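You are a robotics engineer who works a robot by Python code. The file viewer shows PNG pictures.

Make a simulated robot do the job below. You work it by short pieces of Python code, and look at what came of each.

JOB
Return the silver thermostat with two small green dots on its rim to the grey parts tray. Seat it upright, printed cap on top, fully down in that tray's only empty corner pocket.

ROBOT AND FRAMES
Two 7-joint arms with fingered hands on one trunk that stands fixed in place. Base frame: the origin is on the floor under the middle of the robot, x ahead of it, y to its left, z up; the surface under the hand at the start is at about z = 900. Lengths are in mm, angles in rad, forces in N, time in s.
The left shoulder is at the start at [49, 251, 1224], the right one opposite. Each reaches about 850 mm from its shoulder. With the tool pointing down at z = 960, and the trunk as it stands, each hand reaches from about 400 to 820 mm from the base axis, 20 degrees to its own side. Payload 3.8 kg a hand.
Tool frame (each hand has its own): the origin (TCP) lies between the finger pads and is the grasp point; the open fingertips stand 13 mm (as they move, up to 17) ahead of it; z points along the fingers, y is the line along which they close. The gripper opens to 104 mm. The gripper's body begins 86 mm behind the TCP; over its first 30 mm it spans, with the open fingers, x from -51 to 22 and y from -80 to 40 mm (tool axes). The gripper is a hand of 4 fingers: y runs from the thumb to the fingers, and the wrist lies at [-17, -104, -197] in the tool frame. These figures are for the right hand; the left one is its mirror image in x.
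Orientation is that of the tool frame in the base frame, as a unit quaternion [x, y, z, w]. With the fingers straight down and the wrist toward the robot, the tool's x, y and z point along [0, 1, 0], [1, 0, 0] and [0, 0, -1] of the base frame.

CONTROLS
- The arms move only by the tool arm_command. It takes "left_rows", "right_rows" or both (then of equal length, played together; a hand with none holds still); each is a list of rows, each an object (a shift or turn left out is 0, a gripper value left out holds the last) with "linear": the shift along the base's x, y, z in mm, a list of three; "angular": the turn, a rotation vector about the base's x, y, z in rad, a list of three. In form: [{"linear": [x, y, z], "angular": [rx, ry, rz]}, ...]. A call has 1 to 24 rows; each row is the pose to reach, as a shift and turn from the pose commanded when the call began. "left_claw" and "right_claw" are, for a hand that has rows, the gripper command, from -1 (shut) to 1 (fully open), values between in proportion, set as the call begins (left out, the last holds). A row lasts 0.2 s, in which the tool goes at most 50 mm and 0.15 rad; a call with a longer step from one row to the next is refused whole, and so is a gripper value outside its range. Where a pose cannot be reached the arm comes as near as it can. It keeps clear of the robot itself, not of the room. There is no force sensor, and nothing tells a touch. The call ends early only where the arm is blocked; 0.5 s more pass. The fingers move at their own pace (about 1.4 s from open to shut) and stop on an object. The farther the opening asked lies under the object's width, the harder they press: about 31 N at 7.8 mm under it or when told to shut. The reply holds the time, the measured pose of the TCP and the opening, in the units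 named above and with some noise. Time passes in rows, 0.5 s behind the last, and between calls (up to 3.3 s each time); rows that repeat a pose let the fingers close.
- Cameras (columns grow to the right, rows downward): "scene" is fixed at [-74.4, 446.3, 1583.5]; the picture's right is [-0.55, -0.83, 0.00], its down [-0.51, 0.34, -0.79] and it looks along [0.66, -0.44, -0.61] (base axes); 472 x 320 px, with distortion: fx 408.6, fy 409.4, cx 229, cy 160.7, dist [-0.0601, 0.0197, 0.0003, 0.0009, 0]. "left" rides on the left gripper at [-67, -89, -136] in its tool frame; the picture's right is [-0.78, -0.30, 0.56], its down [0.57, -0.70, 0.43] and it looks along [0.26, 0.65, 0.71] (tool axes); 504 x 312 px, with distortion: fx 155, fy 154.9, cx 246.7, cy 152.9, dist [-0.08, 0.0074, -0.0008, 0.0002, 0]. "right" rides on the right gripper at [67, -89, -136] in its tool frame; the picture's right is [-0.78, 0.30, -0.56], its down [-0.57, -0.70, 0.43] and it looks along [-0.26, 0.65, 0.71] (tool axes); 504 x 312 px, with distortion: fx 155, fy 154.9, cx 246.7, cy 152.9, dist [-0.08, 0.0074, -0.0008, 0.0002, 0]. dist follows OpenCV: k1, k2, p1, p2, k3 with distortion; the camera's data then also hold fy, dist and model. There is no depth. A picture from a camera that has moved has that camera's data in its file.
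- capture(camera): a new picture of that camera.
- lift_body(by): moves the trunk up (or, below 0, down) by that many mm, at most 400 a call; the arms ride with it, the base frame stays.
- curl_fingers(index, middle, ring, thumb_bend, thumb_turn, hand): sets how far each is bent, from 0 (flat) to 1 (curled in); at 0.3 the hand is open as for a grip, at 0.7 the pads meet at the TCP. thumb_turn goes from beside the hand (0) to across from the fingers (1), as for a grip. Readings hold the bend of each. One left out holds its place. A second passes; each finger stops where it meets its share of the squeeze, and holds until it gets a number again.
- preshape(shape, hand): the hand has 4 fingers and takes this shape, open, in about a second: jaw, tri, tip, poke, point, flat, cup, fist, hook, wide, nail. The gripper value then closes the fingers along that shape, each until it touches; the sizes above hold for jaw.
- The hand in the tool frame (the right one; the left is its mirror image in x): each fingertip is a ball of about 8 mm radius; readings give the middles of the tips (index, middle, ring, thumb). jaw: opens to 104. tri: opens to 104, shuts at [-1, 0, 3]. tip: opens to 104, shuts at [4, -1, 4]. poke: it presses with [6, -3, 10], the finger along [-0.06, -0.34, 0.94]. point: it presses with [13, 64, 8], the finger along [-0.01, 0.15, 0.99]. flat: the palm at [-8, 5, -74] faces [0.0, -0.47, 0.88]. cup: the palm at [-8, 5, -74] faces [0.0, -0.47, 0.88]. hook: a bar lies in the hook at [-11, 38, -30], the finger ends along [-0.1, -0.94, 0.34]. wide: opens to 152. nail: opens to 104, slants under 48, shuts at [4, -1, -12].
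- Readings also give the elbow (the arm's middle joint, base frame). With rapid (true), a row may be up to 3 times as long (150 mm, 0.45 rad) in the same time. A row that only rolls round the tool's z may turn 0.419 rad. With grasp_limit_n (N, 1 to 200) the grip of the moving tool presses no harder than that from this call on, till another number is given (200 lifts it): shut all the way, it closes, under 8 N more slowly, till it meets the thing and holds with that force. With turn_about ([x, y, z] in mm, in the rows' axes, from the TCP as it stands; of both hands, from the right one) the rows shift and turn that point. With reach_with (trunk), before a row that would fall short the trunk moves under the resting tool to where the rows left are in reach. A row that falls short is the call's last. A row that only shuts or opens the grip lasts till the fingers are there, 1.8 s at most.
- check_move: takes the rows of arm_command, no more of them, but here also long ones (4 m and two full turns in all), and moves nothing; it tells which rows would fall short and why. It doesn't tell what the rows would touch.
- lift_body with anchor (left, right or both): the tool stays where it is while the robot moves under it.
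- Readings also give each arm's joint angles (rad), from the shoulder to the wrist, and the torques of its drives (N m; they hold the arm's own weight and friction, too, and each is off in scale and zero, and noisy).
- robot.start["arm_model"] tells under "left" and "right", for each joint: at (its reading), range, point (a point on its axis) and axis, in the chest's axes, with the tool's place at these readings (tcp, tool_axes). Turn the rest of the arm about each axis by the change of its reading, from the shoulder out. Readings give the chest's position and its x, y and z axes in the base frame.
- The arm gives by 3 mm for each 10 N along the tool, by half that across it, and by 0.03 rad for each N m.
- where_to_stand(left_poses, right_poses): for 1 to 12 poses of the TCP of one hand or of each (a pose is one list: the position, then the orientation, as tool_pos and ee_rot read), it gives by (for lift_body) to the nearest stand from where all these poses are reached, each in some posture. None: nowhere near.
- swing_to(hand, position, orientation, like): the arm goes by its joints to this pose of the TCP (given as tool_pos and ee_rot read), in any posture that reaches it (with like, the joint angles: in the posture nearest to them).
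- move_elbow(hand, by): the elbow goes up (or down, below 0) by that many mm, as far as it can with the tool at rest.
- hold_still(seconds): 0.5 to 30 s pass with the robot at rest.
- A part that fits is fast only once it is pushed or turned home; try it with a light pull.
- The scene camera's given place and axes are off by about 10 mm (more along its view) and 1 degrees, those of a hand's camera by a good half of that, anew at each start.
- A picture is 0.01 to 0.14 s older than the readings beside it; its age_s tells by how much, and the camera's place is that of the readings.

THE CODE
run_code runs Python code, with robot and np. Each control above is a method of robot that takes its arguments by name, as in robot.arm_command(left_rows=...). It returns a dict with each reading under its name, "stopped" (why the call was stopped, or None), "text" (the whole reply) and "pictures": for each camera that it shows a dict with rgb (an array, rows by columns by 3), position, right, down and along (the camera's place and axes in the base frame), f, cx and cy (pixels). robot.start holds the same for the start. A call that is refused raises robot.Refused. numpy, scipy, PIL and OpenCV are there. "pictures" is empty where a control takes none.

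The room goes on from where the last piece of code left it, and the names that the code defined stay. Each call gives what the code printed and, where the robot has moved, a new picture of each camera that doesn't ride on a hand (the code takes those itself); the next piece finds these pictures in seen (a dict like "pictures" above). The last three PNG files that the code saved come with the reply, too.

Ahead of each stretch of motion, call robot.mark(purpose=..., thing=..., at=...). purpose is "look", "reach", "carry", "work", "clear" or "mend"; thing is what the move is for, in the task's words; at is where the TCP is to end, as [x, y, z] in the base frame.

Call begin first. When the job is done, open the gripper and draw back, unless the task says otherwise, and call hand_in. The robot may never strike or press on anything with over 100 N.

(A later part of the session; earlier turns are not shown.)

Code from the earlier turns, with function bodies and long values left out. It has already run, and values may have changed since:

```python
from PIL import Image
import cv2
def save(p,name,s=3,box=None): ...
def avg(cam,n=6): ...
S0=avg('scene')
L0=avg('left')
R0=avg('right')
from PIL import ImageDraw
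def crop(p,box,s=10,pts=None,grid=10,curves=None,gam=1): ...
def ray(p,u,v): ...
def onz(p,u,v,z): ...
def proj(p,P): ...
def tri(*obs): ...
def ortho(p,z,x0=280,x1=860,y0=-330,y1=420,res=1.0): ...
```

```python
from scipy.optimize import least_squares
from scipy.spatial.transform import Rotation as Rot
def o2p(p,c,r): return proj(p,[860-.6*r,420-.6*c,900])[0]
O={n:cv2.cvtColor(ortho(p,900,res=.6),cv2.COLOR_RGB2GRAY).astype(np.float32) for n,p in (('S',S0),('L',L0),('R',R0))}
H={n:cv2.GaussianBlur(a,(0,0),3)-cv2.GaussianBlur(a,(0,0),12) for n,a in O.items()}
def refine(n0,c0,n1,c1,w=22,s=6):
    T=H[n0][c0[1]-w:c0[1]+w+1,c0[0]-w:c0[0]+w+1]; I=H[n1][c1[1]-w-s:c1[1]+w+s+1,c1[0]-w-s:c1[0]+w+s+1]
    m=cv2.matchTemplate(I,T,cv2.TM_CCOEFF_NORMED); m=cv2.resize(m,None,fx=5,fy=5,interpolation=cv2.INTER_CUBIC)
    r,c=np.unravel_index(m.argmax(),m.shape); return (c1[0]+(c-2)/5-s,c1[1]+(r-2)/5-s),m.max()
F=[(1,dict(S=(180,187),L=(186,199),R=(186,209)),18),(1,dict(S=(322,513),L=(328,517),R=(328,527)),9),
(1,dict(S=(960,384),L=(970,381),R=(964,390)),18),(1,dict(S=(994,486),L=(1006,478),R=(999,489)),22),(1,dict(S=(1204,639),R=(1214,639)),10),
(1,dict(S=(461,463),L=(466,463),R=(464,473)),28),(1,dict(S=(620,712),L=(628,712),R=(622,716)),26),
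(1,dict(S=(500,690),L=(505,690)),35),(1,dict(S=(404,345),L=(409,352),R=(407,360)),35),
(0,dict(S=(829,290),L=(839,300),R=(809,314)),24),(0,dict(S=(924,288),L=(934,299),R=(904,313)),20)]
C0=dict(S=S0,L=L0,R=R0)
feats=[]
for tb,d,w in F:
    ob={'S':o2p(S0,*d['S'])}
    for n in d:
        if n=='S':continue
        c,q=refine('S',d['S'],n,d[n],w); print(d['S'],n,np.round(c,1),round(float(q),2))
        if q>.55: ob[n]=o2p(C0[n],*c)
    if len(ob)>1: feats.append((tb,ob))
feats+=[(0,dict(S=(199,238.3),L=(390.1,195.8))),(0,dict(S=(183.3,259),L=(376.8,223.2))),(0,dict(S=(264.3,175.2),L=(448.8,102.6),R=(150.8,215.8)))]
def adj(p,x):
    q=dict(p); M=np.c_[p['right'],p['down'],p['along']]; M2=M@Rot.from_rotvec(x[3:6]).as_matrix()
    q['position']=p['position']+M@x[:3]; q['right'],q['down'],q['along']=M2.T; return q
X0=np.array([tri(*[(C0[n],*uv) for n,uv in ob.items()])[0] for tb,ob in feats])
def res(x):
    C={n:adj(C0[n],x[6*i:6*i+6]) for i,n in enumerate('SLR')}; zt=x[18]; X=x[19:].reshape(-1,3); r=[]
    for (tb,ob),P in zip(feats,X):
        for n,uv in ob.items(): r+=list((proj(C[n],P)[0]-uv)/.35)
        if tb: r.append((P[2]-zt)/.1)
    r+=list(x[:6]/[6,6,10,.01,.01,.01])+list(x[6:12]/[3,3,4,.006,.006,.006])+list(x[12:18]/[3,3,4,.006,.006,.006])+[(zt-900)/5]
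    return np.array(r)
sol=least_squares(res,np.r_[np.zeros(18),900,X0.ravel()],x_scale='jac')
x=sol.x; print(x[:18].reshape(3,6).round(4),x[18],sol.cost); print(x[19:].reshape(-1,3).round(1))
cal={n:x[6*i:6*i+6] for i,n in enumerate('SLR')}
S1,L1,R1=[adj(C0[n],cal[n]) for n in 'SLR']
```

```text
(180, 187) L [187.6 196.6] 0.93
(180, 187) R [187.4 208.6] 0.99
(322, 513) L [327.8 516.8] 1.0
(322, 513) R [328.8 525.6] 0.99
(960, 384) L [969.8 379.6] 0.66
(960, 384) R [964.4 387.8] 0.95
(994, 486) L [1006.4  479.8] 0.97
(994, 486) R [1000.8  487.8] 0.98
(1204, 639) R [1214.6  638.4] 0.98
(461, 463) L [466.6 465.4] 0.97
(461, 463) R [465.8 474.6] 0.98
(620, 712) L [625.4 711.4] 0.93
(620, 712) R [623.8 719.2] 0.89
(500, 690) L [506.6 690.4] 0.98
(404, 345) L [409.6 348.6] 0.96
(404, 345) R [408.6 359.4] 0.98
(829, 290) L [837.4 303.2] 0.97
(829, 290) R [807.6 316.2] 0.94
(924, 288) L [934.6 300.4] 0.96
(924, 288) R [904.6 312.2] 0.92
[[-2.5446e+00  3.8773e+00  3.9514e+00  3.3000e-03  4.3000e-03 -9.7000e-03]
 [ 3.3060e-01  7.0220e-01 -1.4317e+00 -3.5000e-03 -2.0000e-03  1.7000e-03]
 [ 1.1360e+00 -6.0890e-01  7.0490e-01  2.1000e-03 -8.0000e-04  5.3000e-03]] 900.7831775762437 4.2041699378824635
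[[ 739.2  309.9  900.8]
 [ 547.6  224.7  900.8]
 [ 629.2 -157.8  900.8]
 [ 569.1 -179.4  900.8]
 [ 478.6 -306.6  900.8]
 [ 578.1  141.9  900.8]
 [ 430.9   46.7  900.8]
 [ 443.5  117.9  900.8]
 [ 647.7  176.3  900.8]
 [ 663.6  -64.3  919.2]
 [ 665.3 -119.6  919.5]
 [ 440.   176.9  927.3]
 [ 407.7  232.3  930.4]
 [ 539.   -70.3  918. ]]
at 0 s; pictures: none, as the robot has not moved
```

```python
from scipy.ndimage import map_coordinates
def circ(c,r,n=90,a0=0,a1=2*np.pi):
    t=np.linspace(a0,a1,n); return np.c_[c[0]+r*np.cos(t),c[1]+r*np.sin(t),np.full(n,c[2])]
def fitc(obs,c0,r0,fixz=None):
    def rs(x):
        r=[]
        for p,pts in obs:
            cv=proj(p,circ(x[:3],x[3],1500))
            for q in pts:
                i=np.linalg.norm(cv-q,axis=1).argmin(); t=cv[(i+2)%1499]-cv[(i-2)%1499]; t/=np.linalg.norm(t); d=q-cv[i]; r.append(d[0]*t[1]-d[1]*t[0])
        if fixz is not None: r.append((x[2]-fixz)*10)
        return np.array(r)
    s=least_squares(rs,np.r_[c0,r0].astype(float),diff_step=None,x_scale=1); return s.x.round(1),np.sqrt(np.mean(s.fun**2)).round(2)
def cp(box,s,pts): return np.array(pts,float)/s-.5+np.array(box[:2])
# target flange
sS=cp((160,220),16,[(238,480),(290,350),(400,278),(520,256),(640,280),(750,360),(786,470),(750,580),(640,670),(510,702),(370,672),(270,590)])
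sL=cp((350,180),16,[(232,440),(275,310),(400,225),(530,205),(680,255),(820,390),(880,560),(830,700),(620,785),(450,745),(310,630)])
print('flange',fitc([(S1,sS),(L1,sL)],[424,204,928],35))
# neighbour flange
nS=cp((220,150),10,[(180,400),(220,330),(320,298),(430,335),(478,410),(440,485),(340,518),(230,480)])
nL=cp((395,70),11,[(300,630),(370,525),(540,478),(700,525),(788,640),(720,750),(550,802),(380,745)])
nR=cp((45,175),8,[(228,370),(300,245),(480,170),(600,220),(640,320),(570,460),(410,530),(280,480)])
print('nb flange',fitc([(S1,nS),(L1,nL),(R1,nR)],[490,-5,930],35))
# ring centre line
rS=cp((220,150),10,[(363,255),(390,215),(450,202),(510,220),(534,260),(510,298),(450,313),(390,297)])
rL=cp((395,70),11,[(468,355),(530,292),(610,278),(700,305),(738,365),(690,425),(610,443),(510,420)])
rR=cp((45,175),8,[(752,335),(790,262),(860,237),(925,260),(950,320),(915,395),(840,428),(775,400)])
print('ring',fitc([(S1,rS),(L1,rL),(R1,rR)],[539,-70,918],22))
r2S=cp((220,150),10,[(652,345),(680,302),(740,288),(805,310),(830,355),(800,392),(745,403),(680,385)])
r2R=cp((45,175),8,[(728,705),(770,615),(860,582),(920,605),(943,670),(900,760),(815,798),(750,770)])
print('ring2',fitc([(S1,r2S),(R1,r2R)],[470,-110,918],22))
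cS=cp((160,220),16,[(388,370),(420,430),(500,455),(580,425),(612,360)])
cL=cp((350,180),16,[(430,440),(470,370),(550,342),(640,375),(700,470),(670,545),(590,572),(480,535)])
print('cap',fitc([(S1,cS),(L1,cL)],[424,204,947],14))
c2L=cp((395,70),11,[(465,585),(500,545),(570,528),(645,545),(680,590),(640,635),(570,648),(495,630)])
c2R=cp((45,175),8,[(330,340),(365,278),(435,255),(490,272),(512,320),(480,380),(410,405),(350,385)])
c2S=cp((220,150),10,[(272,345),(300,378),(345,383),(385,350)])
print('nb cap',fitc([(S1,c2S),(L1,c2L),(R1,c2R)],[490,-5,950],14))
print('wall ends',tri((S1,254.2,158.3),(L1,430.3,84),(R1,175,191.8)),tri((S1,227.8,197),(L1,412.6,139.5),(R1,74,190.8)))
print('long wall',tri((S1,255.5,162),(L1,431.2,87.5),(R1,174.2,194.3)))
print('brush', tri((S1,174,219),(L1,358,174)))
```

```text
flange (array([423.2, 205.1, 928. ,  35.6]), np.float64(0.39))
nb flange (array([498.3,  -3.4, 931.3,  35.8]), np.float64(0.45))
ring (array([539.5, -70.9, 918.1,  21.9]), np.float64(0.16))
ring2 (array([ 473.4, -111.5,  917.6,   21.8]), np.float64(0.14))
cap (array([423.9, 204.7, 947. ,  14. ]), np.float64(0.1))
nb cap (array([497.7,  -2.1, 950.4,  14.4]), np.float64(0.44))
wall ends (array([599.4, -83.1, 928.2]), [array([ 0.2, -0. ]), array([-0.3,  0. ]), array([-0.1, -0. ])]) (array([512.6,  57.2, 928.7]), [array([ 0.1, -0.2]), array([-0.2,  0.2]), array([0. , 0.1])])
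long wall (array([596.4, -85.4, 916.9]), [array([0.1, 0. ]), array([-0.5, -0.2]), array([-0.2,  0.4])])
brush (array([511. , 198.1, 935.1]), [array([ 0.2, -0.1]), array([-0.2,  0.1])])
at 0 s; pictures: none, as the robot has not moved
```

```python
T0=np.array([423.5,205,0])
for q in [(184.3,251),(199,248),(185,239.3)]:
    for z in (934,938):
        P=onz(S1,*q,z)-T0; print(q,z,np.hypot(*P[:2]).round(1),np.degrees(np.arctan2(P[1],P[0])).round())
print('nb ribs',tri((S1,251,192.3),(L1,444.6,132),(R1,84,220.5)),tri((S1,259.5,186.5),(R1,105.8,225)))
cv=lambda p,c:[proj(p,circ([c[0],c[1],z+c[2]],r)) for r,z in ((35.5,928),(14,947),(14,934),(23,933),(19,901))]
crop(S1,(165,225,220,275),18,curves=cv(S1,(423.5,205,0))).save('a.png')
crop(S1,(165,225,220,275),18,gam=.55).save('b.png')
def Rtool(yaw):
    c,s=np.cos(yaw),np.sin(yaw); return np.array([[-s,c,0],[c,s,0],[0,0,-1.]]).T
st=robot.start
for yaw in (20,35,50,70,90):
    r=robot.check_move(right_rows=[dict(linear=list(np.array([423.5,205,1030])-st['right_tool_pos']),angular=[0,0,np.radians(yaw)]),dict(linear=list(np.array([423.5,205,948])-st['right_tool_pos']),angular=[0,0,np.radians(yaw)]),dict(linear=list(np.array([539,-70,952])-st['right_tool_pos']),angular=[0,0,np.radians(20)])])
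    print(yaw,r['text'])
```

```text
(184.3, 251) 934 16.9 96.0
(184.3, 251) 938 18.9 105.0
(199, 248) 934 16.3 -133.0
(199, 248) 938 17.5 -144.0
(185, 239.3) 934 24.6 2.0
(185, 239.3) 938 21.4 6.0
nb ribs (array([484.9,  10.8, 941.5]), [array([ 0.2, -0.1]), array([0.4, 0.4]), array([ 0.3, -0.9])]) (array([492.3, -19.2, 939.4]), [array([0.1, 0. ]), array([-0. , -0.1])])
20 every row is in reach
right fingertips at the last pose, as now bent (base frame): [[590.0, -40.0, 950.0], [599.0, -61.0, 949.0], [606.0, -84.0, 953.0], [482.0, -92.0, 952.0]]
35 every row is in reach
right fingertips at the last pose, as now bent (base frame): [[590.0, -40.0, 950.0], [599.0, -61.0, 949.0], [606.0, -84.0, 953.0], [482.0, -92.0, 952.0]]
50 every row is in reach
right fingertips at the last pose, as now bent (base frame): [[590.0, -40.0, 950.0], [599.0, -61.0, 949.0], [606.0, -84.0, 953.0], [482.0, -92.0, 952.0]]
70 every row is in reach
right fingertips at the last pose, as now bent (base frame): [[590.0, -40.0, 950.0], [599.0, -61.0, 949.0], [606.0, -84.0, 953.0], [482.0, -92.0, 952.0]]
90 every row is in reach
right fingertips at the last pose, as now bent (base frame): [[590.0, -40.0, 950.0], [599.0, -61.0, 949.0], [606.0, -84.0, 953.0], [482.0, -92.0, 952.0]]
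at 0 s; pictures: scene, a.png, b.png
```

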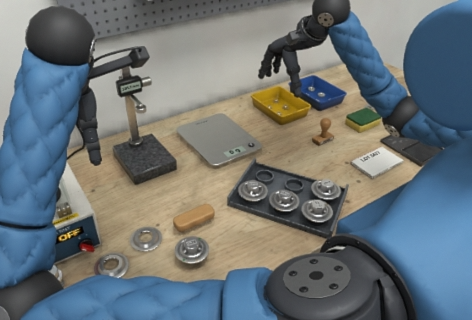

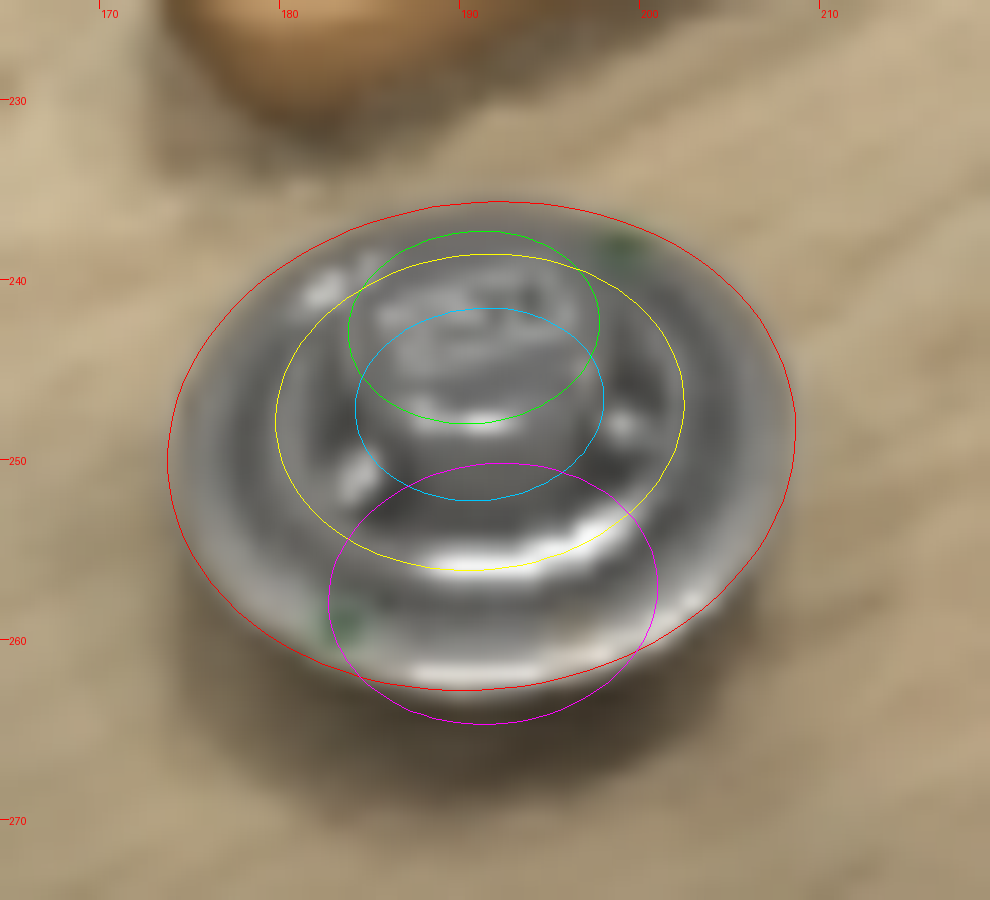

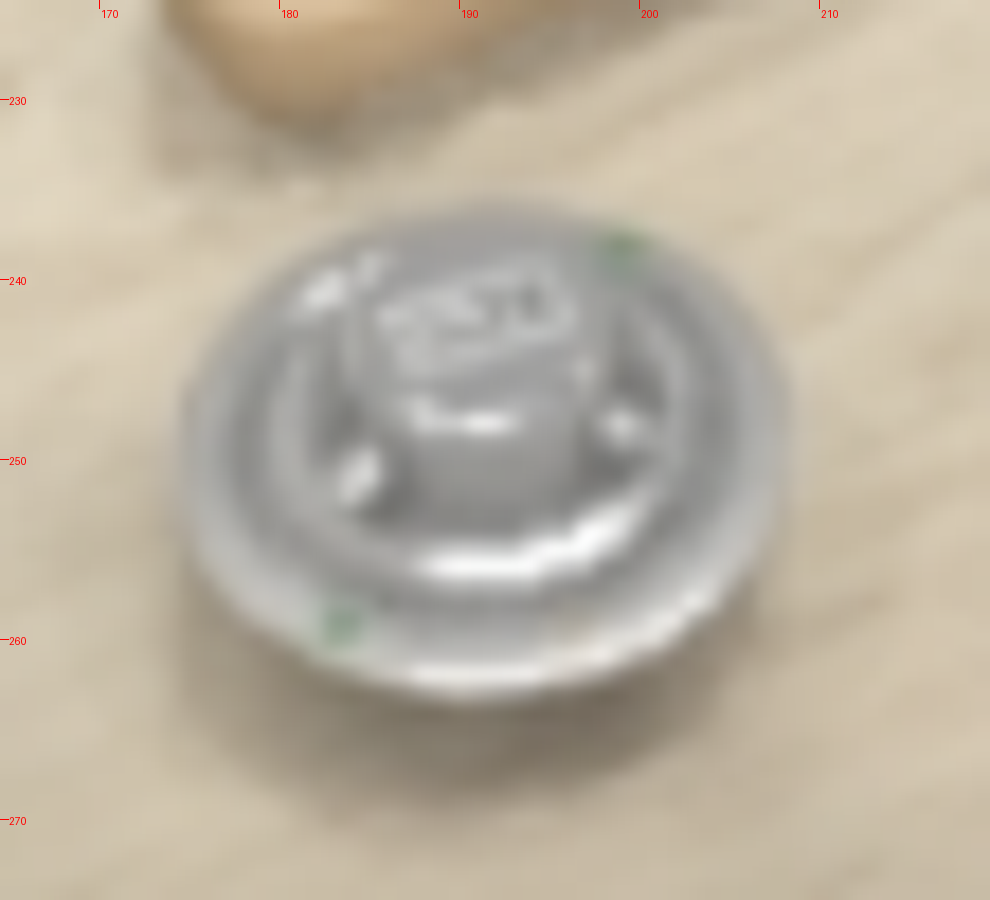

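```python
def prof(n,a=.25):
    t=(np.arange(n)+.5)/n; v=np.minimum(1,np.minimum(t,1-t)/a); v=np.sin(v*np.pi/2); return np.cumsum(v)/v.sum()
def bez(P,s):
    P=np.array(P,float); from math import comb
    k=len(P)-1; t=np.linspace(0,1,600)[:,None]
    C=sum(comb(k,i)*t**i*(1-t)**(k-i)*P[i] for i in range(k+1))
    l=np.r_[0,np.cumsum(np.linalg.norm(np.diff(C,axis=0),axis=1))]; l/=l[-1]
    return np.array([np.interp(s,l,C[:,j]) for j in range(3)]).T
def mkrows(P,rv,n,a=.25):
    s=prof(n,a); C=bez(P,s)-np.array(P[0],float)
    return [dict(linear=[float(v) for v in c],angular=[float(v) for v in np.array(rv)*k]) for c,k in zip(C,s)]
def show(r):
    for k in ('stopped','time','right_tool_pos','right_ee_rot','right_gripper_width','right_shape','right_bend','right_fingertips','right_joint angles','right_joint torques','right_elbow','chest position','left_tool_pos'): print(k,r.get(k))
cmd=np.array([580.2,-136.9,1141.3]); 
hov=np.array([423.5,205,995])
rows=mkrows([cmd,[500,30,1110],[425,200,1070],hov],[0,0,np.radians(98)],16)
print(robot.check_move(right_rows=rows)['text'])
robot.mark(purpose='reach',thing='silver thermostat with two green dots',at=[423.5,205,948])
r=robot.preshape(shape='tri',hand='right')
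r=robot.arm_command(right_rows=rows,right_claw=0.1); cmd=hov.copy(); show(r)
Ra=avg('right');La=avg('left');Sa=avg('scene')
save(Ra,'r.png',3);save(La,'l.png',3);save(Sa,'s.png',3)
```

```text
every row is in reach
right fingertips at the last pose, as now bent (base frame): [[403.0, 260.0, 993.0], [425.0, 264.0, 992.0], [449.0, 267.0, 996.0], [431.0, 144.0, 995.0]]
stopped None
time 5.2
right_tool_pos [423.2, 204.4, 998.0]
right_ee_rot [-0.072, 0.997, -0.001, -0.001]
right_gripper_width 57.0
right_shape tri
right_bend [0.48, 0.48, 0.95, 0.48, 1.0]
right_fingertips [[9.7, 36.2, 3.5], [-11.2, 36.0, 4.9], [-30.5, -7.0, -54.3], [0.5, -36.7, 3.1]]
right_joint angles [1.438, -0.126, -1.386, 1.264, 1.545, -1.103, -0.405]
right_joint torques [11.0, -2.88, 7.09, 1.83, 0.34, 0.54, 0.22]
right_elbow [359.5, -179.3, 1160.3]
chest position [32.9, 1.8, 1223.5]
left_tool_pos [489.5, 344.7, 1213.7]
at 5 s; pictures: scene, r.png, l.png, s.png
```

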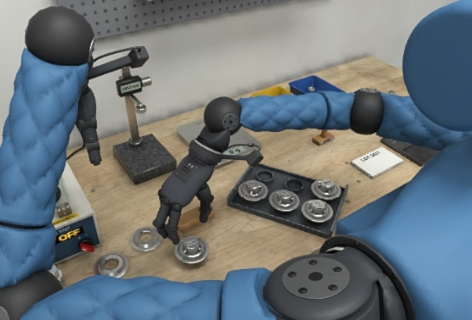

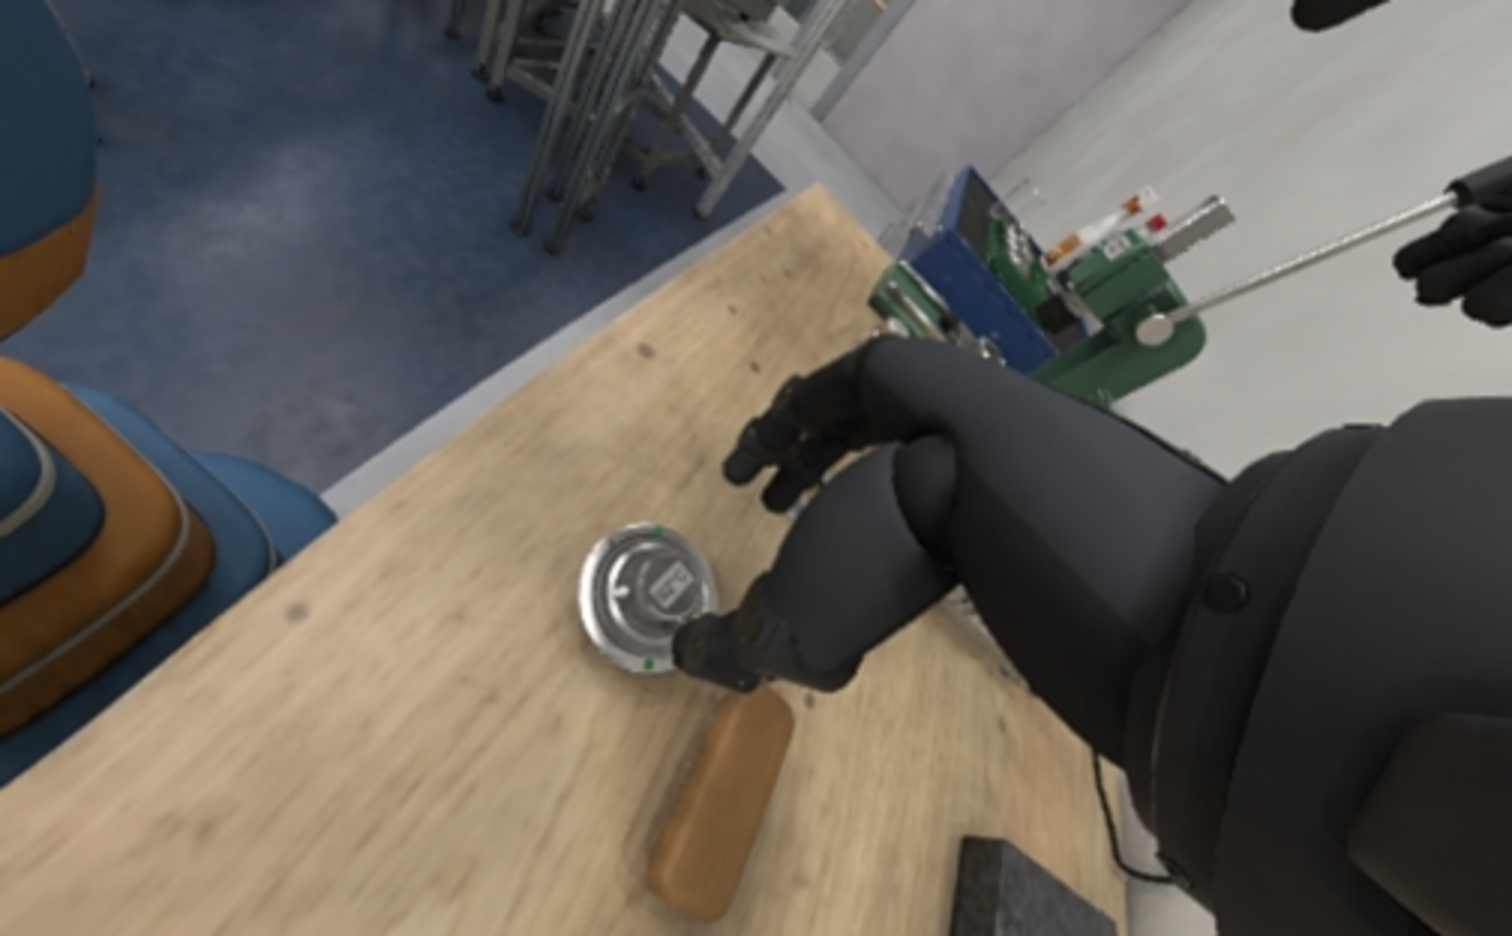

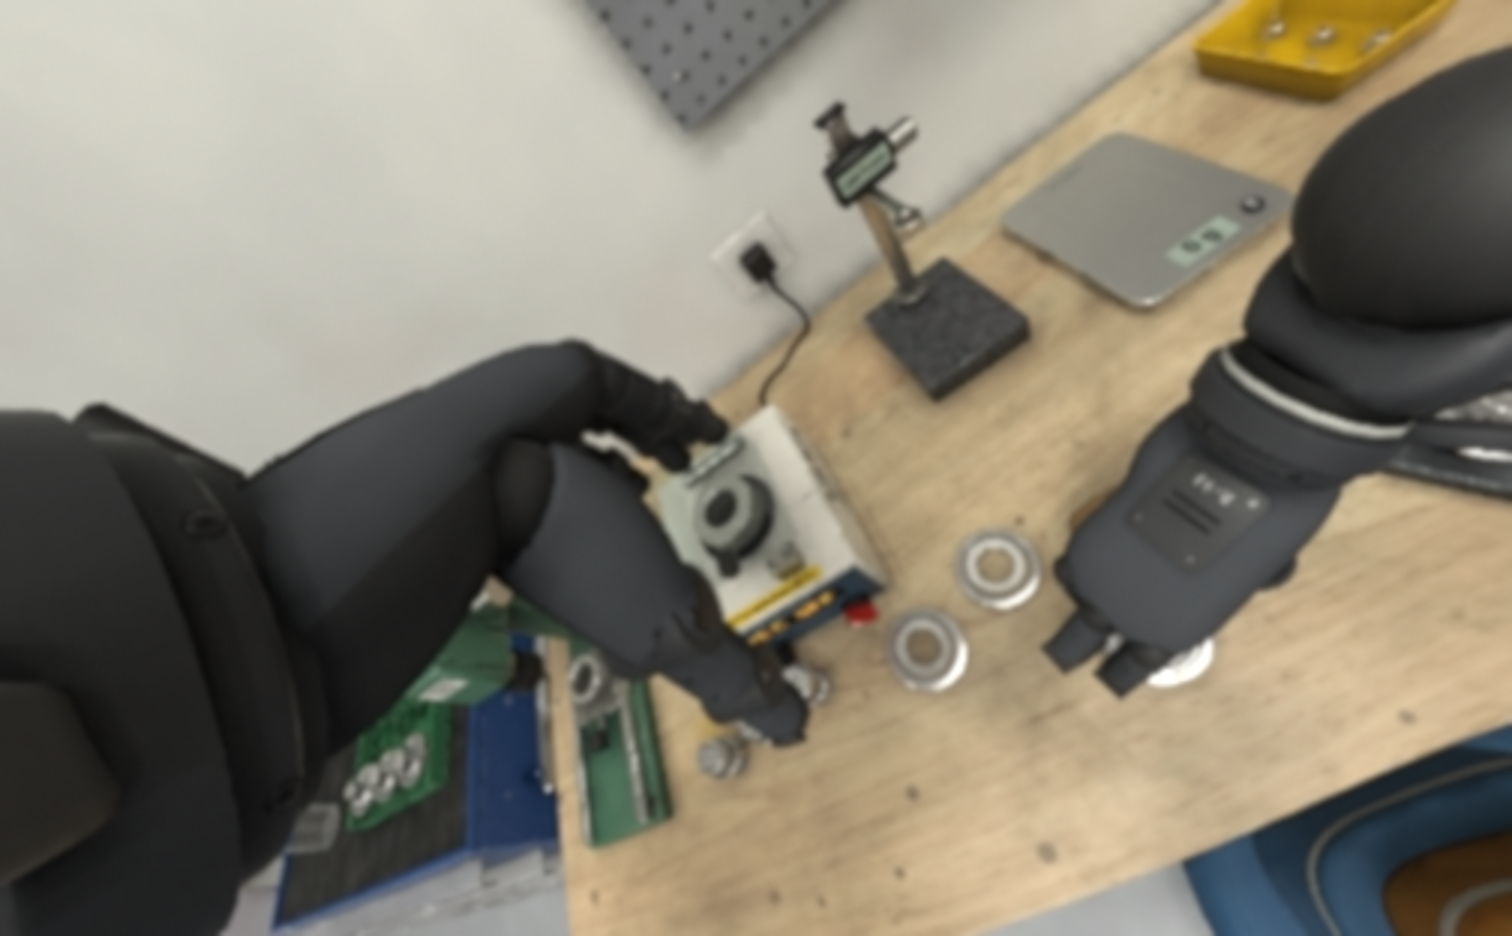

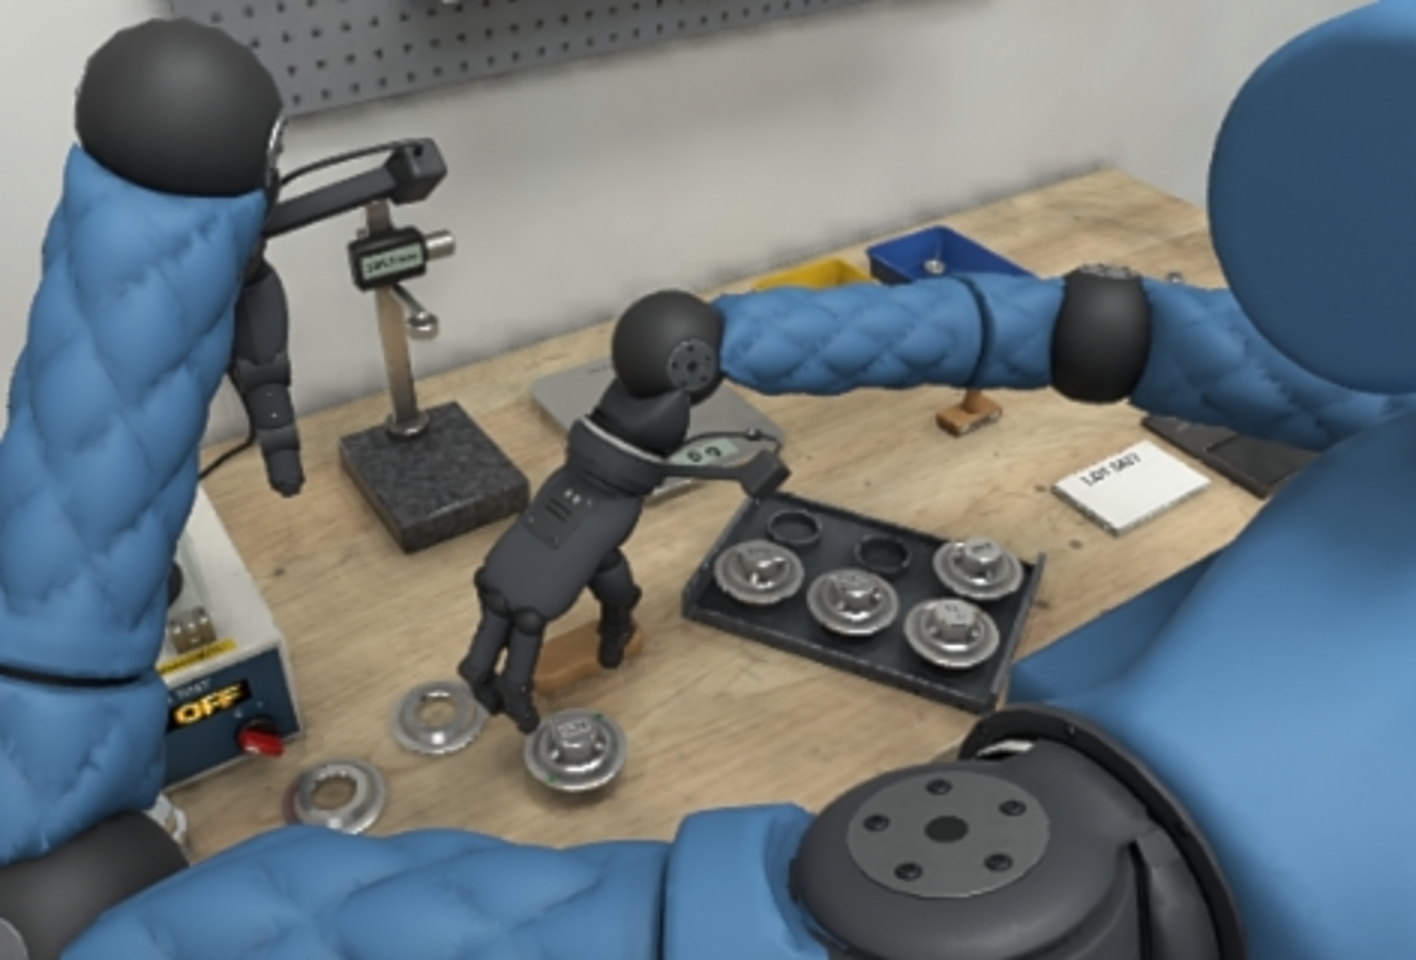

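```python
r=robot.capture(camera='right'); print(r.keys()); print(r['text'])
Ra1=adj(Ra,cal['R'])
crop(Ra1,(185,165,250,232),15,curves=cv(Ra1,(423.5,205,0))).save('a.png')
crop(Ra1,(185,165,250,232),15).save('b.png')
Image.fromarray(ortho(Ra1,900,res=.6)).save('c.png')
print({k:v for k,v in Ra.items() if k!='rgb'})
```

```text
dict_keys(['stopped', 'text', 'taken', 'pictures'])
taken
{'position': array([ 369.1,  107.8, 1131.8]), 'right': array([0.7279, 0.404 , 0.554 ]), 'down': array([ 0.6648, -0.6138, -0.4259]), 'along': array([ 0.1679,  0.6783, -0.7154]), 'f': 155.0, 'cx': 246.7, 'cy': 152.9, 'fy': 154.9, 'dist': array([-0.08  ,  0.0074, -0.0008,  0.0002,  0.    ]), 'model': 'radial', 'age_s': 0.025}
at 5 s; pictures: a.png, b.png, c.png
```

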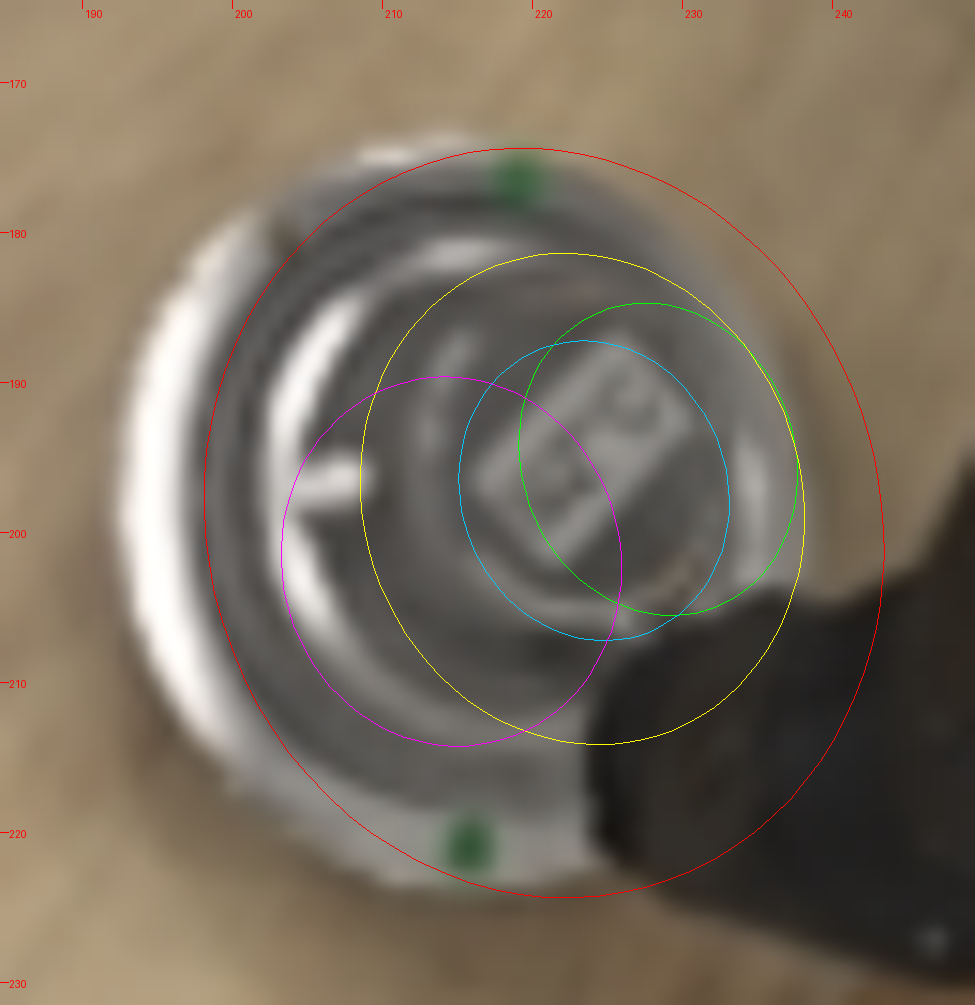

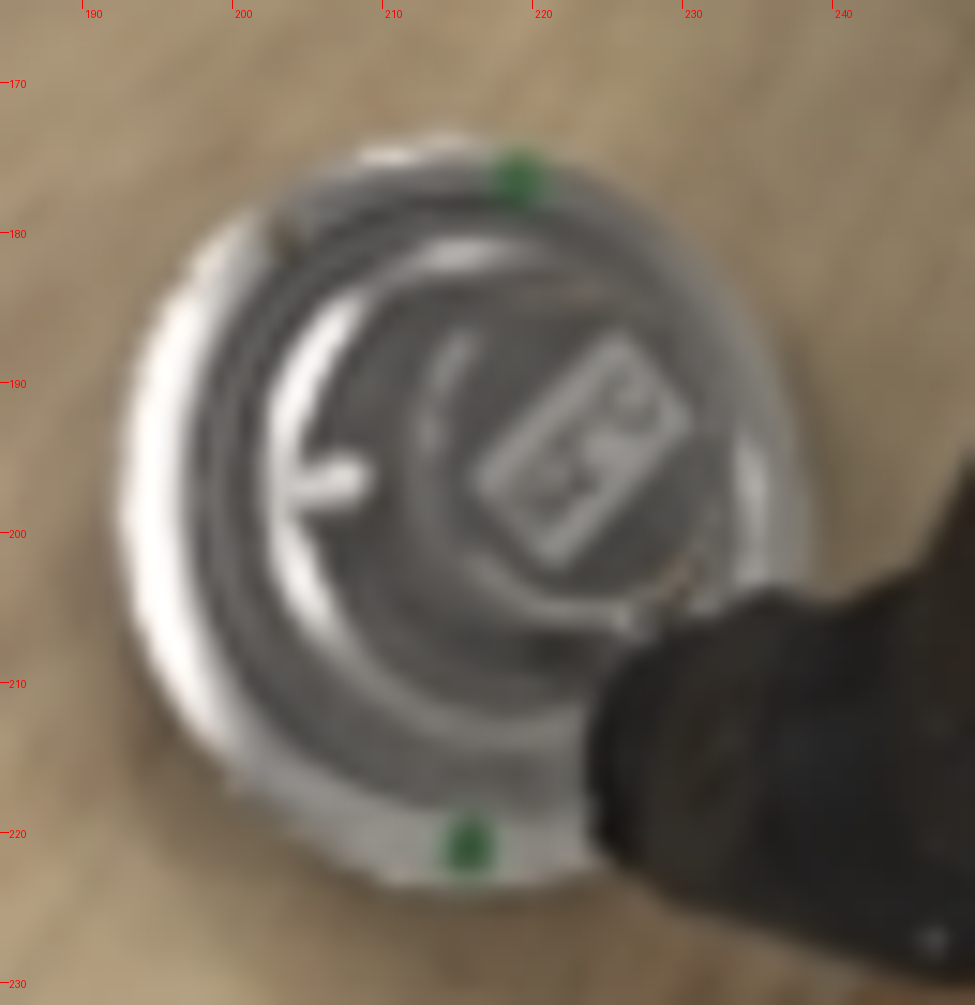

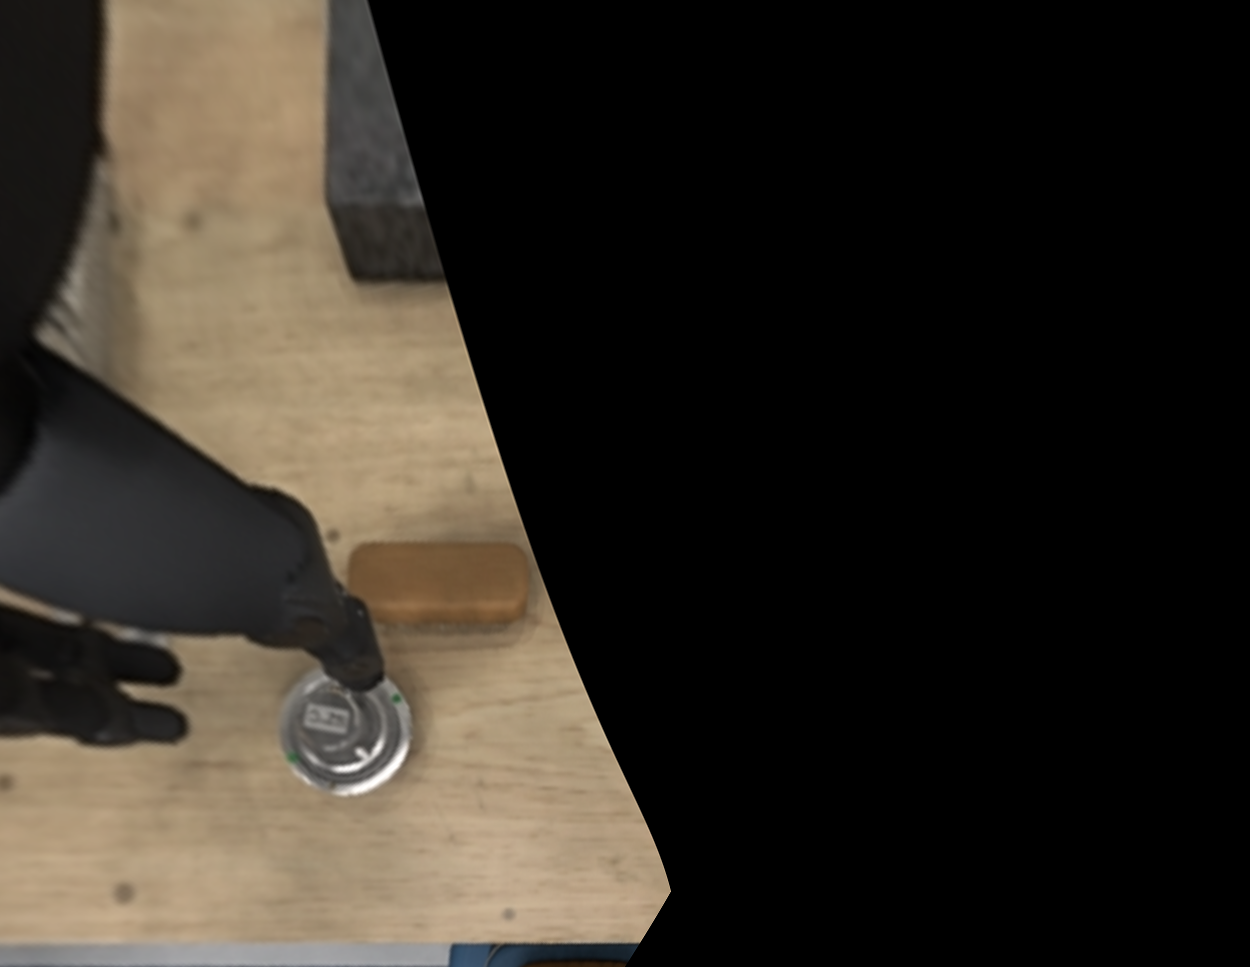

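```python
crop(Ra1,(232,135,282,182),20,gam=.55,grid=5).save('a.png')
crop(Sa,(145,180,225,260),12,gam=.6,grid=5).save('b.png')
def gray_o(p,z=900.8,res=.6,**k):
    a=cv2.cvtColor(ortho(p,z,res=res,**k),cv2.COLOR_RGB2GRAY).astype(np.float32); 
    return cv2.GaussianBlur(a,(0,0),3)-cv2.GaussianBlur(a,(0,0),12)
views={'S':('S',S0),'L':('L',L0),'R':('R',R0),'A':('R',Ra)}
V={n:adj(p,cal[c]) for n,(c,p) in views.items()}
G={n:gray_o(p) for n,p in V.items()}
def match(Ga,Gb,c,w=22,s=16):
    T=Ga[c[1]-w:c[1]+w+1,c[0]-w:c[0]+w+1]; I=Gb[c[1]-w-s:c[1]+w+s+1,c[0]-w-s:c[0]+w+s+1]
    if I.shape!=(2*(w+s)+1,)*2 or I.std()<1e-3 or T.std()<1e-3: return c,0
    m=cv2.matchTemplate(I,T,cv2.TM_CCOEFF_NORMED); m=cv2.resize(m,None,fx=5,fy=5,interpolation=cv2.INTER_CUBIC)
    r,cc=np.unravel_index(m.argmax(),m.shape); return (c[0]+(cc-2)/5-s,c[1]+(r-2)/5-s),float(m.max())
def XY(c,z=900.8): return np.array([860-.6*c[1],420-.6*c[0],z])
def CR(P): return (int(round((420-P[1])/.6)),int(round((860-P[0])/.6)))
cand=[((739,310),20,'RSLA'),((547.6,224.7),9,'RSLA'),((629,-158),18,'RSL'),((569,-179.4),22,'RSL'),((478.6,-306.6),10,'RS'),((578,142),26,'RSLA'),((431,46.7),26,'RSL'),((443.5,118),32,'LSA'),((647.7,176),32,'RSLA'),
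((331,349),18,'LA'),((317,118),14,'LA'),((408,300),32,'LSA'),((348,52),24,'LA'),((378,135),24,'LSA'),((398,412),8,'LA'),((680,250),30,'RSLA'),((600,240),30,'RSLA'),((410,95),28,'LSA'),((640,60),30,'RSL'),((600,90),30,'RSL')]
feats=[]
for P,w,ns in cand:
    c=CR(P); ob={ns[0]:proj(V[ns[0]],XY(c))[0]}; o=[]
    for n in ns[1:]:
        c2,q=match(G[ns[0]],G[n],c,w,16 if n=='A' else 5); o.append((n,np.round(np.array(c2)-c,1).tolist(),round(q,2)))
        if q>.8: ob[n]=proj(V[n],XY(c2))[0]
    print(P,o)
    if len(ob)>1: feats.append((1,ob))
```

```text
(739, 310) [('S', [-0.4, -0.6], 0.98), ('L', [1.2, 0.2], 0.97), ('A', [12.4, 16.4], 0.86)]
(547.6, 224.7) [('S', [-0.6, 0.0], 0.99), ('L', [-0.8, 0.4], 0.97), ('A', [9.6, 13.6], 0.97)]
(629, -158) [('S', [0.4, -0.2], 0.95), ('L', [0.2, -0.6], 0.71)]
(569, -179.4) [('S', [-1.4, 1.0], 0.99), ('L', [0.4, -0.6], 0.95)]
(478.6, -306.6) [('S', [-0.8, 0.4], 0.98)]
(578, 142) [('S', [-0.4, -0.2], 0.99), ('L', [-0.4, -0.4], 0.96), ('A', [3.4, 15.2], 0.58)]
(431, 46.7) [('S', [0.6, -0.2], 0.89), ('L', [0.2, -0.4], 0.97)]
(443.5, 118) [('S', [-0.2, -0.2], 0.97), ('A', [5.0, 11.8], 0.97)]
(647.7, 176) [('S', [-0.2, -0.4], 0.98), ('L', [-0.2, -0.4], 0.95), ('A', [6.4, 16.4], 0.92)]
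(331, 349) [('A', [6.4, 10.6], 1.0)]
(317, 118) [('A', [5.4, 9.6], 1.0)]
(408, 300) [('S', [-5.4, 4.0], 0.3), ('A', [14.4, 12.4], 0.63)]
(348, 52) [('A', [14.8, -16.4], 0.21)]
(378, 135) [('S', [-1.2, -0.4], 0.97), ('A', [5.6, 10.4], 0.99)]
(398, 412) [('A', [0, 0], 0)]
(680, 250) [('S', [-0.6, -0.8], 0.88), ('L', [0.2, -0.4], 0.83), ('A', [8.6, 16.4], 0.86)]
(600, 240) [('S', [-0.2, -0.8], 0.96), ('L', [0.4, -0.6], 0.91), ('A', [10.6, 14.8], 0.83)]
(410, 95) [('S', [0.8, -0.2], 0.96), ('A', [5.6, 10.8], 0.96)]
(640, 60) [('S', [-0.2, -0.6], 0.99), ('L', [0.6, -1.4], 0.93)]
(600, 90) [('S', [0.2, -0.4], 0.99), ('L', [0.4, -0.6], 0.96)]
at 5 s; pictures: a.png, b.png
```

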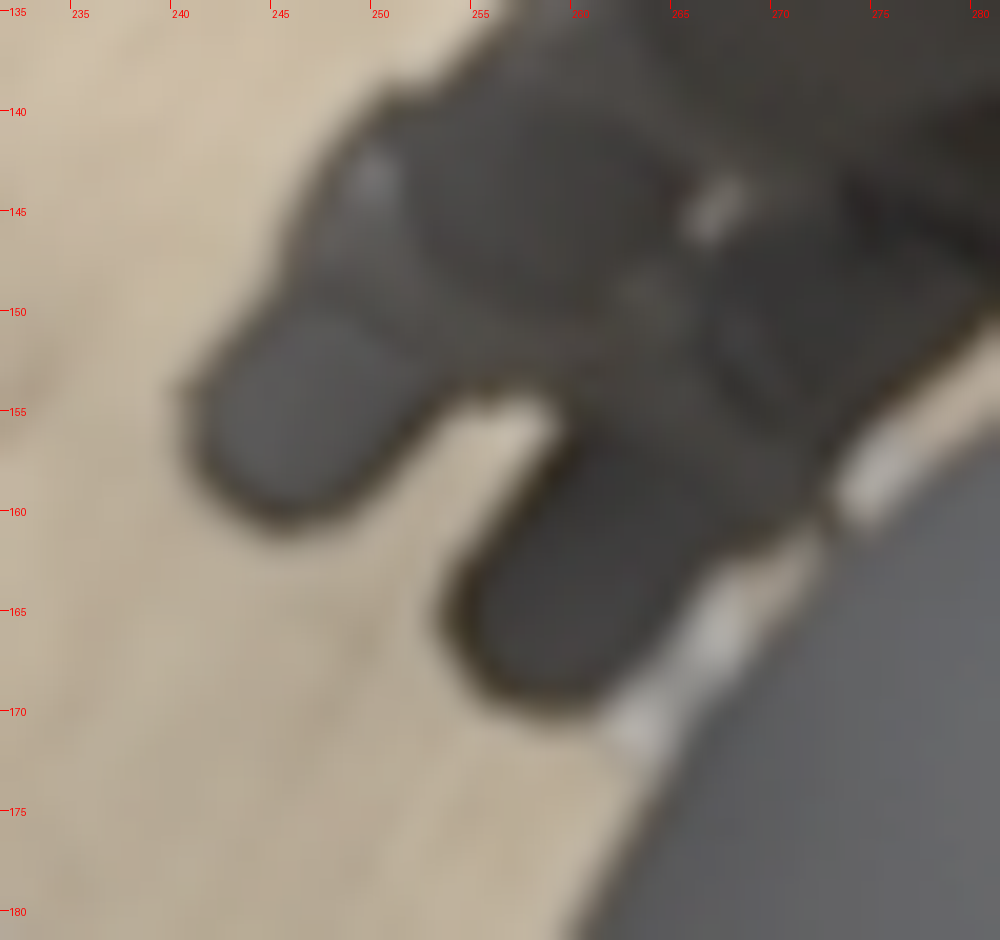

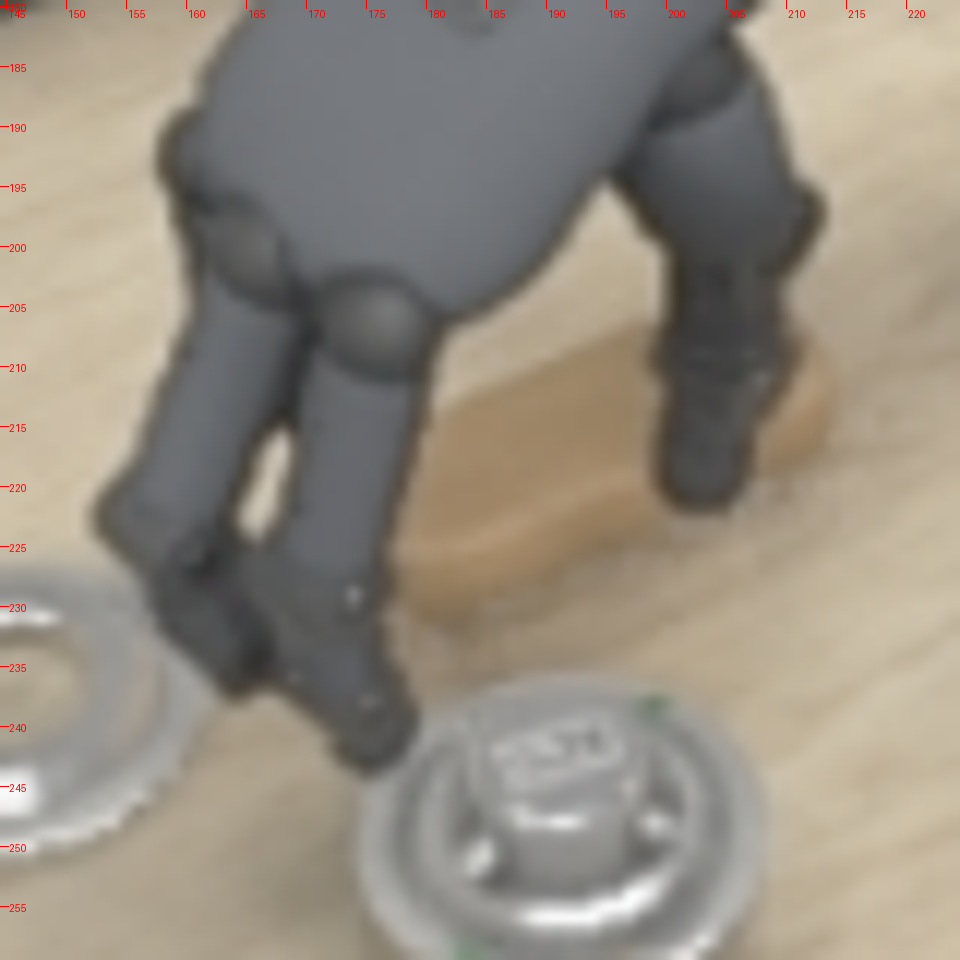

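```python
print(robot.check_move(right_rows=[dict(linear=[0,0,0])])['text'])
print(robot.check_move(left_rows=[dict(linear=[0,0,0])])['text'])
for i in range(3):
    print(robot.capture(camera='right')['pictures']['right']['position'],robot.capture(camera='left')['pictures']['left']['position'])
# rematch A with a prior shift
def match2(Ga,Gb,c,off,w=22,s=8):
    M=np.float32([[1,0,-off[0]],[0,1,-off[1]]]); Gs=cv2.warpAffine(Gb,M,Gb.shape[::-1])
    c2,q=match(Ga,Gs,c,w,s); return (c2[0]+off[0],c2[1]+off[1]),q
feats=[]
for P,w,ns in cand:
    c=CR(P); ob={ns[0]:proj(V[ns[0]],XY(c))[0]}
    for n in ns[1:]:
        c2,q=match2(G[ns[0]],G[n],c,(7,14) if n=='A' else (0,0),w,8 if n=='A' else 5)
        if q>.85: ob[n]=proj(V[n],XY(c2))[0]
    if len(ob)>1: feats.append((1,ob))
feats+=[(0,dict(S=(199,238.3),L=(390.1,195.8),A=(215.8,221.0))),(0,dict(S=(183.3,259),L=(376.8,223.2),A=(219.1,176.5))),(0,dict(S=(264.3,175.2),L=(448.8,102.6),R=(150.8,215.8))),
 (0,dict(S=(190.8,242.2),L=(384.8,207.8),A=(223.3,194.4))),
 (0,dict(S=o2p(S0,829,290),L=o2p(L0,837.4,303.2),R=o2p(R0,807.6,316.2))),
 (0,dict(S=(254.2,158.3),L=(430.3,84),R=(175,191.8))),(0,dict(S=(227.8,197),L=(412.6,139.5),R=(74,190.8)))]
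Rh=Rot.from_quat([-0.072,0.997,-0.001,-0.001]).as_matrix(); ph=np.array([423.2,204.4,998.0])
tips=np.array([[9.7,36.2,3.5],[-11.2,36.0,4.9],[0.5,-36.7,3.1]])@Rh.T+ph
print('tips in A',proj(Ra,tips),'in S',proj(S1,tips))
known=[('A',tips[0],(246.2,155.8),.8),('A',tips[1],(259.2,165),.8),('S',tips[0],(175.5,240),.7),('S',tips[2],(202.7,218.2),.7)]
def BA(views,feats,known,pv=(.5,.0015)):
    vn=[n for n in views if views[n][0]!='S']; nv=len(vn)
    X0=np.array([tri(*[(adj(views[n][1],cal[views[n][0]]),*uv) for n,uv in ob.items()])[0] for tb,ob in feats])
    def cams(x):
        c={k:x[6*i:6*i+6] for i,k in enumerate('SLR')}
        return {n:adj(p,c[k]+(x[19+6*vn.index(n):25+6*vn.index(n)] if n in vn else 0)) for n,(k,p) in views.items()},c
    def res(x):
        C,_=cams(x); zt=x[18]; X=x[19+6*nv:].reshape(-1,3); r=[]
        for (tb,ob),P in zip(feats,X):
            for n,uv in ob.items(): r+=list((proj(C[n],P)[0]-uv)/.3)
            if tb: r.append((P[2]-zt)/.1)
        for n,P,uv,sg in known: r+=list((proj(C[n],P)[0]-uv)/sg)
        r+=list(x[:6]/[6,6,10,.012,.012,.012])+list(x[6:12]/[3,3,4,.007,.007,.007])+list(x[12:18]/[3,3,4,.007,.007,.007])+[(zt-900)/8]
        r+=list(x[19:19+6*nv]/np.tile([pv[0]]*3+[pv[1]]*3,nv))
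        return np.array(r)
    s=least_squares(res,np.r_[np.zeros(18),900,np.zeros(6*nv),X0.ravel()],x_scale='jac',loss='soft_l1',f_scale=2)
    C,c=cams(s.x); sd=np.sqrt(np.diag(np.linalg.inv(s.jac.T@s.jac)))
    return C,c,s.x[18],s.x[19+6*nv:].reshape(-1,3),s,sd[19+6*nv:].reshape(-1,3)
np.set_printoptions(suppress=True,linewidth=150)
for kn in ([],known):
    C,c,zt,X,s,sd=BA(views,feats,kn); print(s.cost,zt); print({k:v.round(4) for k,v in c.items()}); print(np.c_[X,sd][-7:].round(1)); print([(proj(C[n],P)[0]-uv).round(1) for n,P,uv,sg in known])
```

```text
every row is in reach
right fingertips at the last pose, as now bent (base frame): [[408.0, 238.0, 992.0], [429.0, 241.0, 992.0], [454.0, 201.0, 1050.0], [428.0, 167.0, 993.0]]
every row is in reach
left fingertips at the last pose, as now bent (base frame): [[546.0, 332.0, 1212.0], [547.0, 355.0, 1211.0], [547.0, 379.0, 1215.0], [427.0, 343.0, 1214.0]]
[ 369.1  107.8 1131.8] [ 401.1  278.5 1347.8]
[ 369.1  107.8 1131.8] [ 401.1  278.5 1347.8]
[ 369.1  107.8 1131.8] [ 401.1  278.5 1347.8]
tips in A [[251.05577062 156.2541454 ]
 [262.82408974 165.9256262 ]
 [237.83077868 215.02053529]] in S [[177.8155772  238.41959693]
 [171.48475323 232.59360642]
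 [204.8789231  217.237301  ]]
12.119621566332672 897.6229206380716
{'S': array([-0.921 ,  5.5447, -1.2524,  0.0046,  0.006 , -0.0104]), 'L': array([ 0.9415,  1.0054, -2.8018, -0.0028, -0.0006,  0.0005]), 'R': array([4.5495, 1.4819, 0.676 , 0.0008, 0.0014, 0.003 ])}
[[438.6 174.8 925.3   1.2   1.5   3.5]
 [406.6 230.  926.8   1.3   1.8   3.4]
 [539.1 -75.3 915.    1.4   1.1   3.7]
 [422.7 202.4 944.9   1.2   1.7   3.4]
 [664.9 -69.2 916.3   2.2   1.6   3.9]
 [600.  -88.4 925.5   1.8   1.4   3.7]
 [512.3  53.5 925.9   1.3   1.1   3.6]]
[array([ 0.9, -0.6]), array([-0.1, -0.1]), array([ 1. , -2.5]), array([ 0.8, -1.7])]
14.41357501358743 902.404921684497
{'S': array([-0.2241,  3.175 ,  2.7915,  0.0049,  0.0068, -0.0108]), 'L': array([ 2.2648,  0.1988, -4.1844, -0.0016,  0.0001, -0.0008]), 'R': array([ 5.1355,  0.941 , -1.8399,  0.0003,  0.0021,  0.0022])}
[[437.9 173.1 929.7   0.7   0.7   1.5]
 [406.2 227.8 931.1   0.7   0.9   1.4]
 [537.6 -75.2 919.7   1.    0.9   1.7]
 [422.1 200.4 949.1   0.7   0.8   1.3]
 [662.5 -69.2 921.    1.5   1.2   1.9]
 [598.1 -88.2 930.1   1.2   1.1   1.7]
 [511.   52.7 930.5   0.8   0.7   1.5]]
[array([ 0.3, -0.3]), array([-0.9,  0.1]), array([ 0. , -0.7]), array([-0. , -0.1])]
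at 5 s; pictures: scene
```

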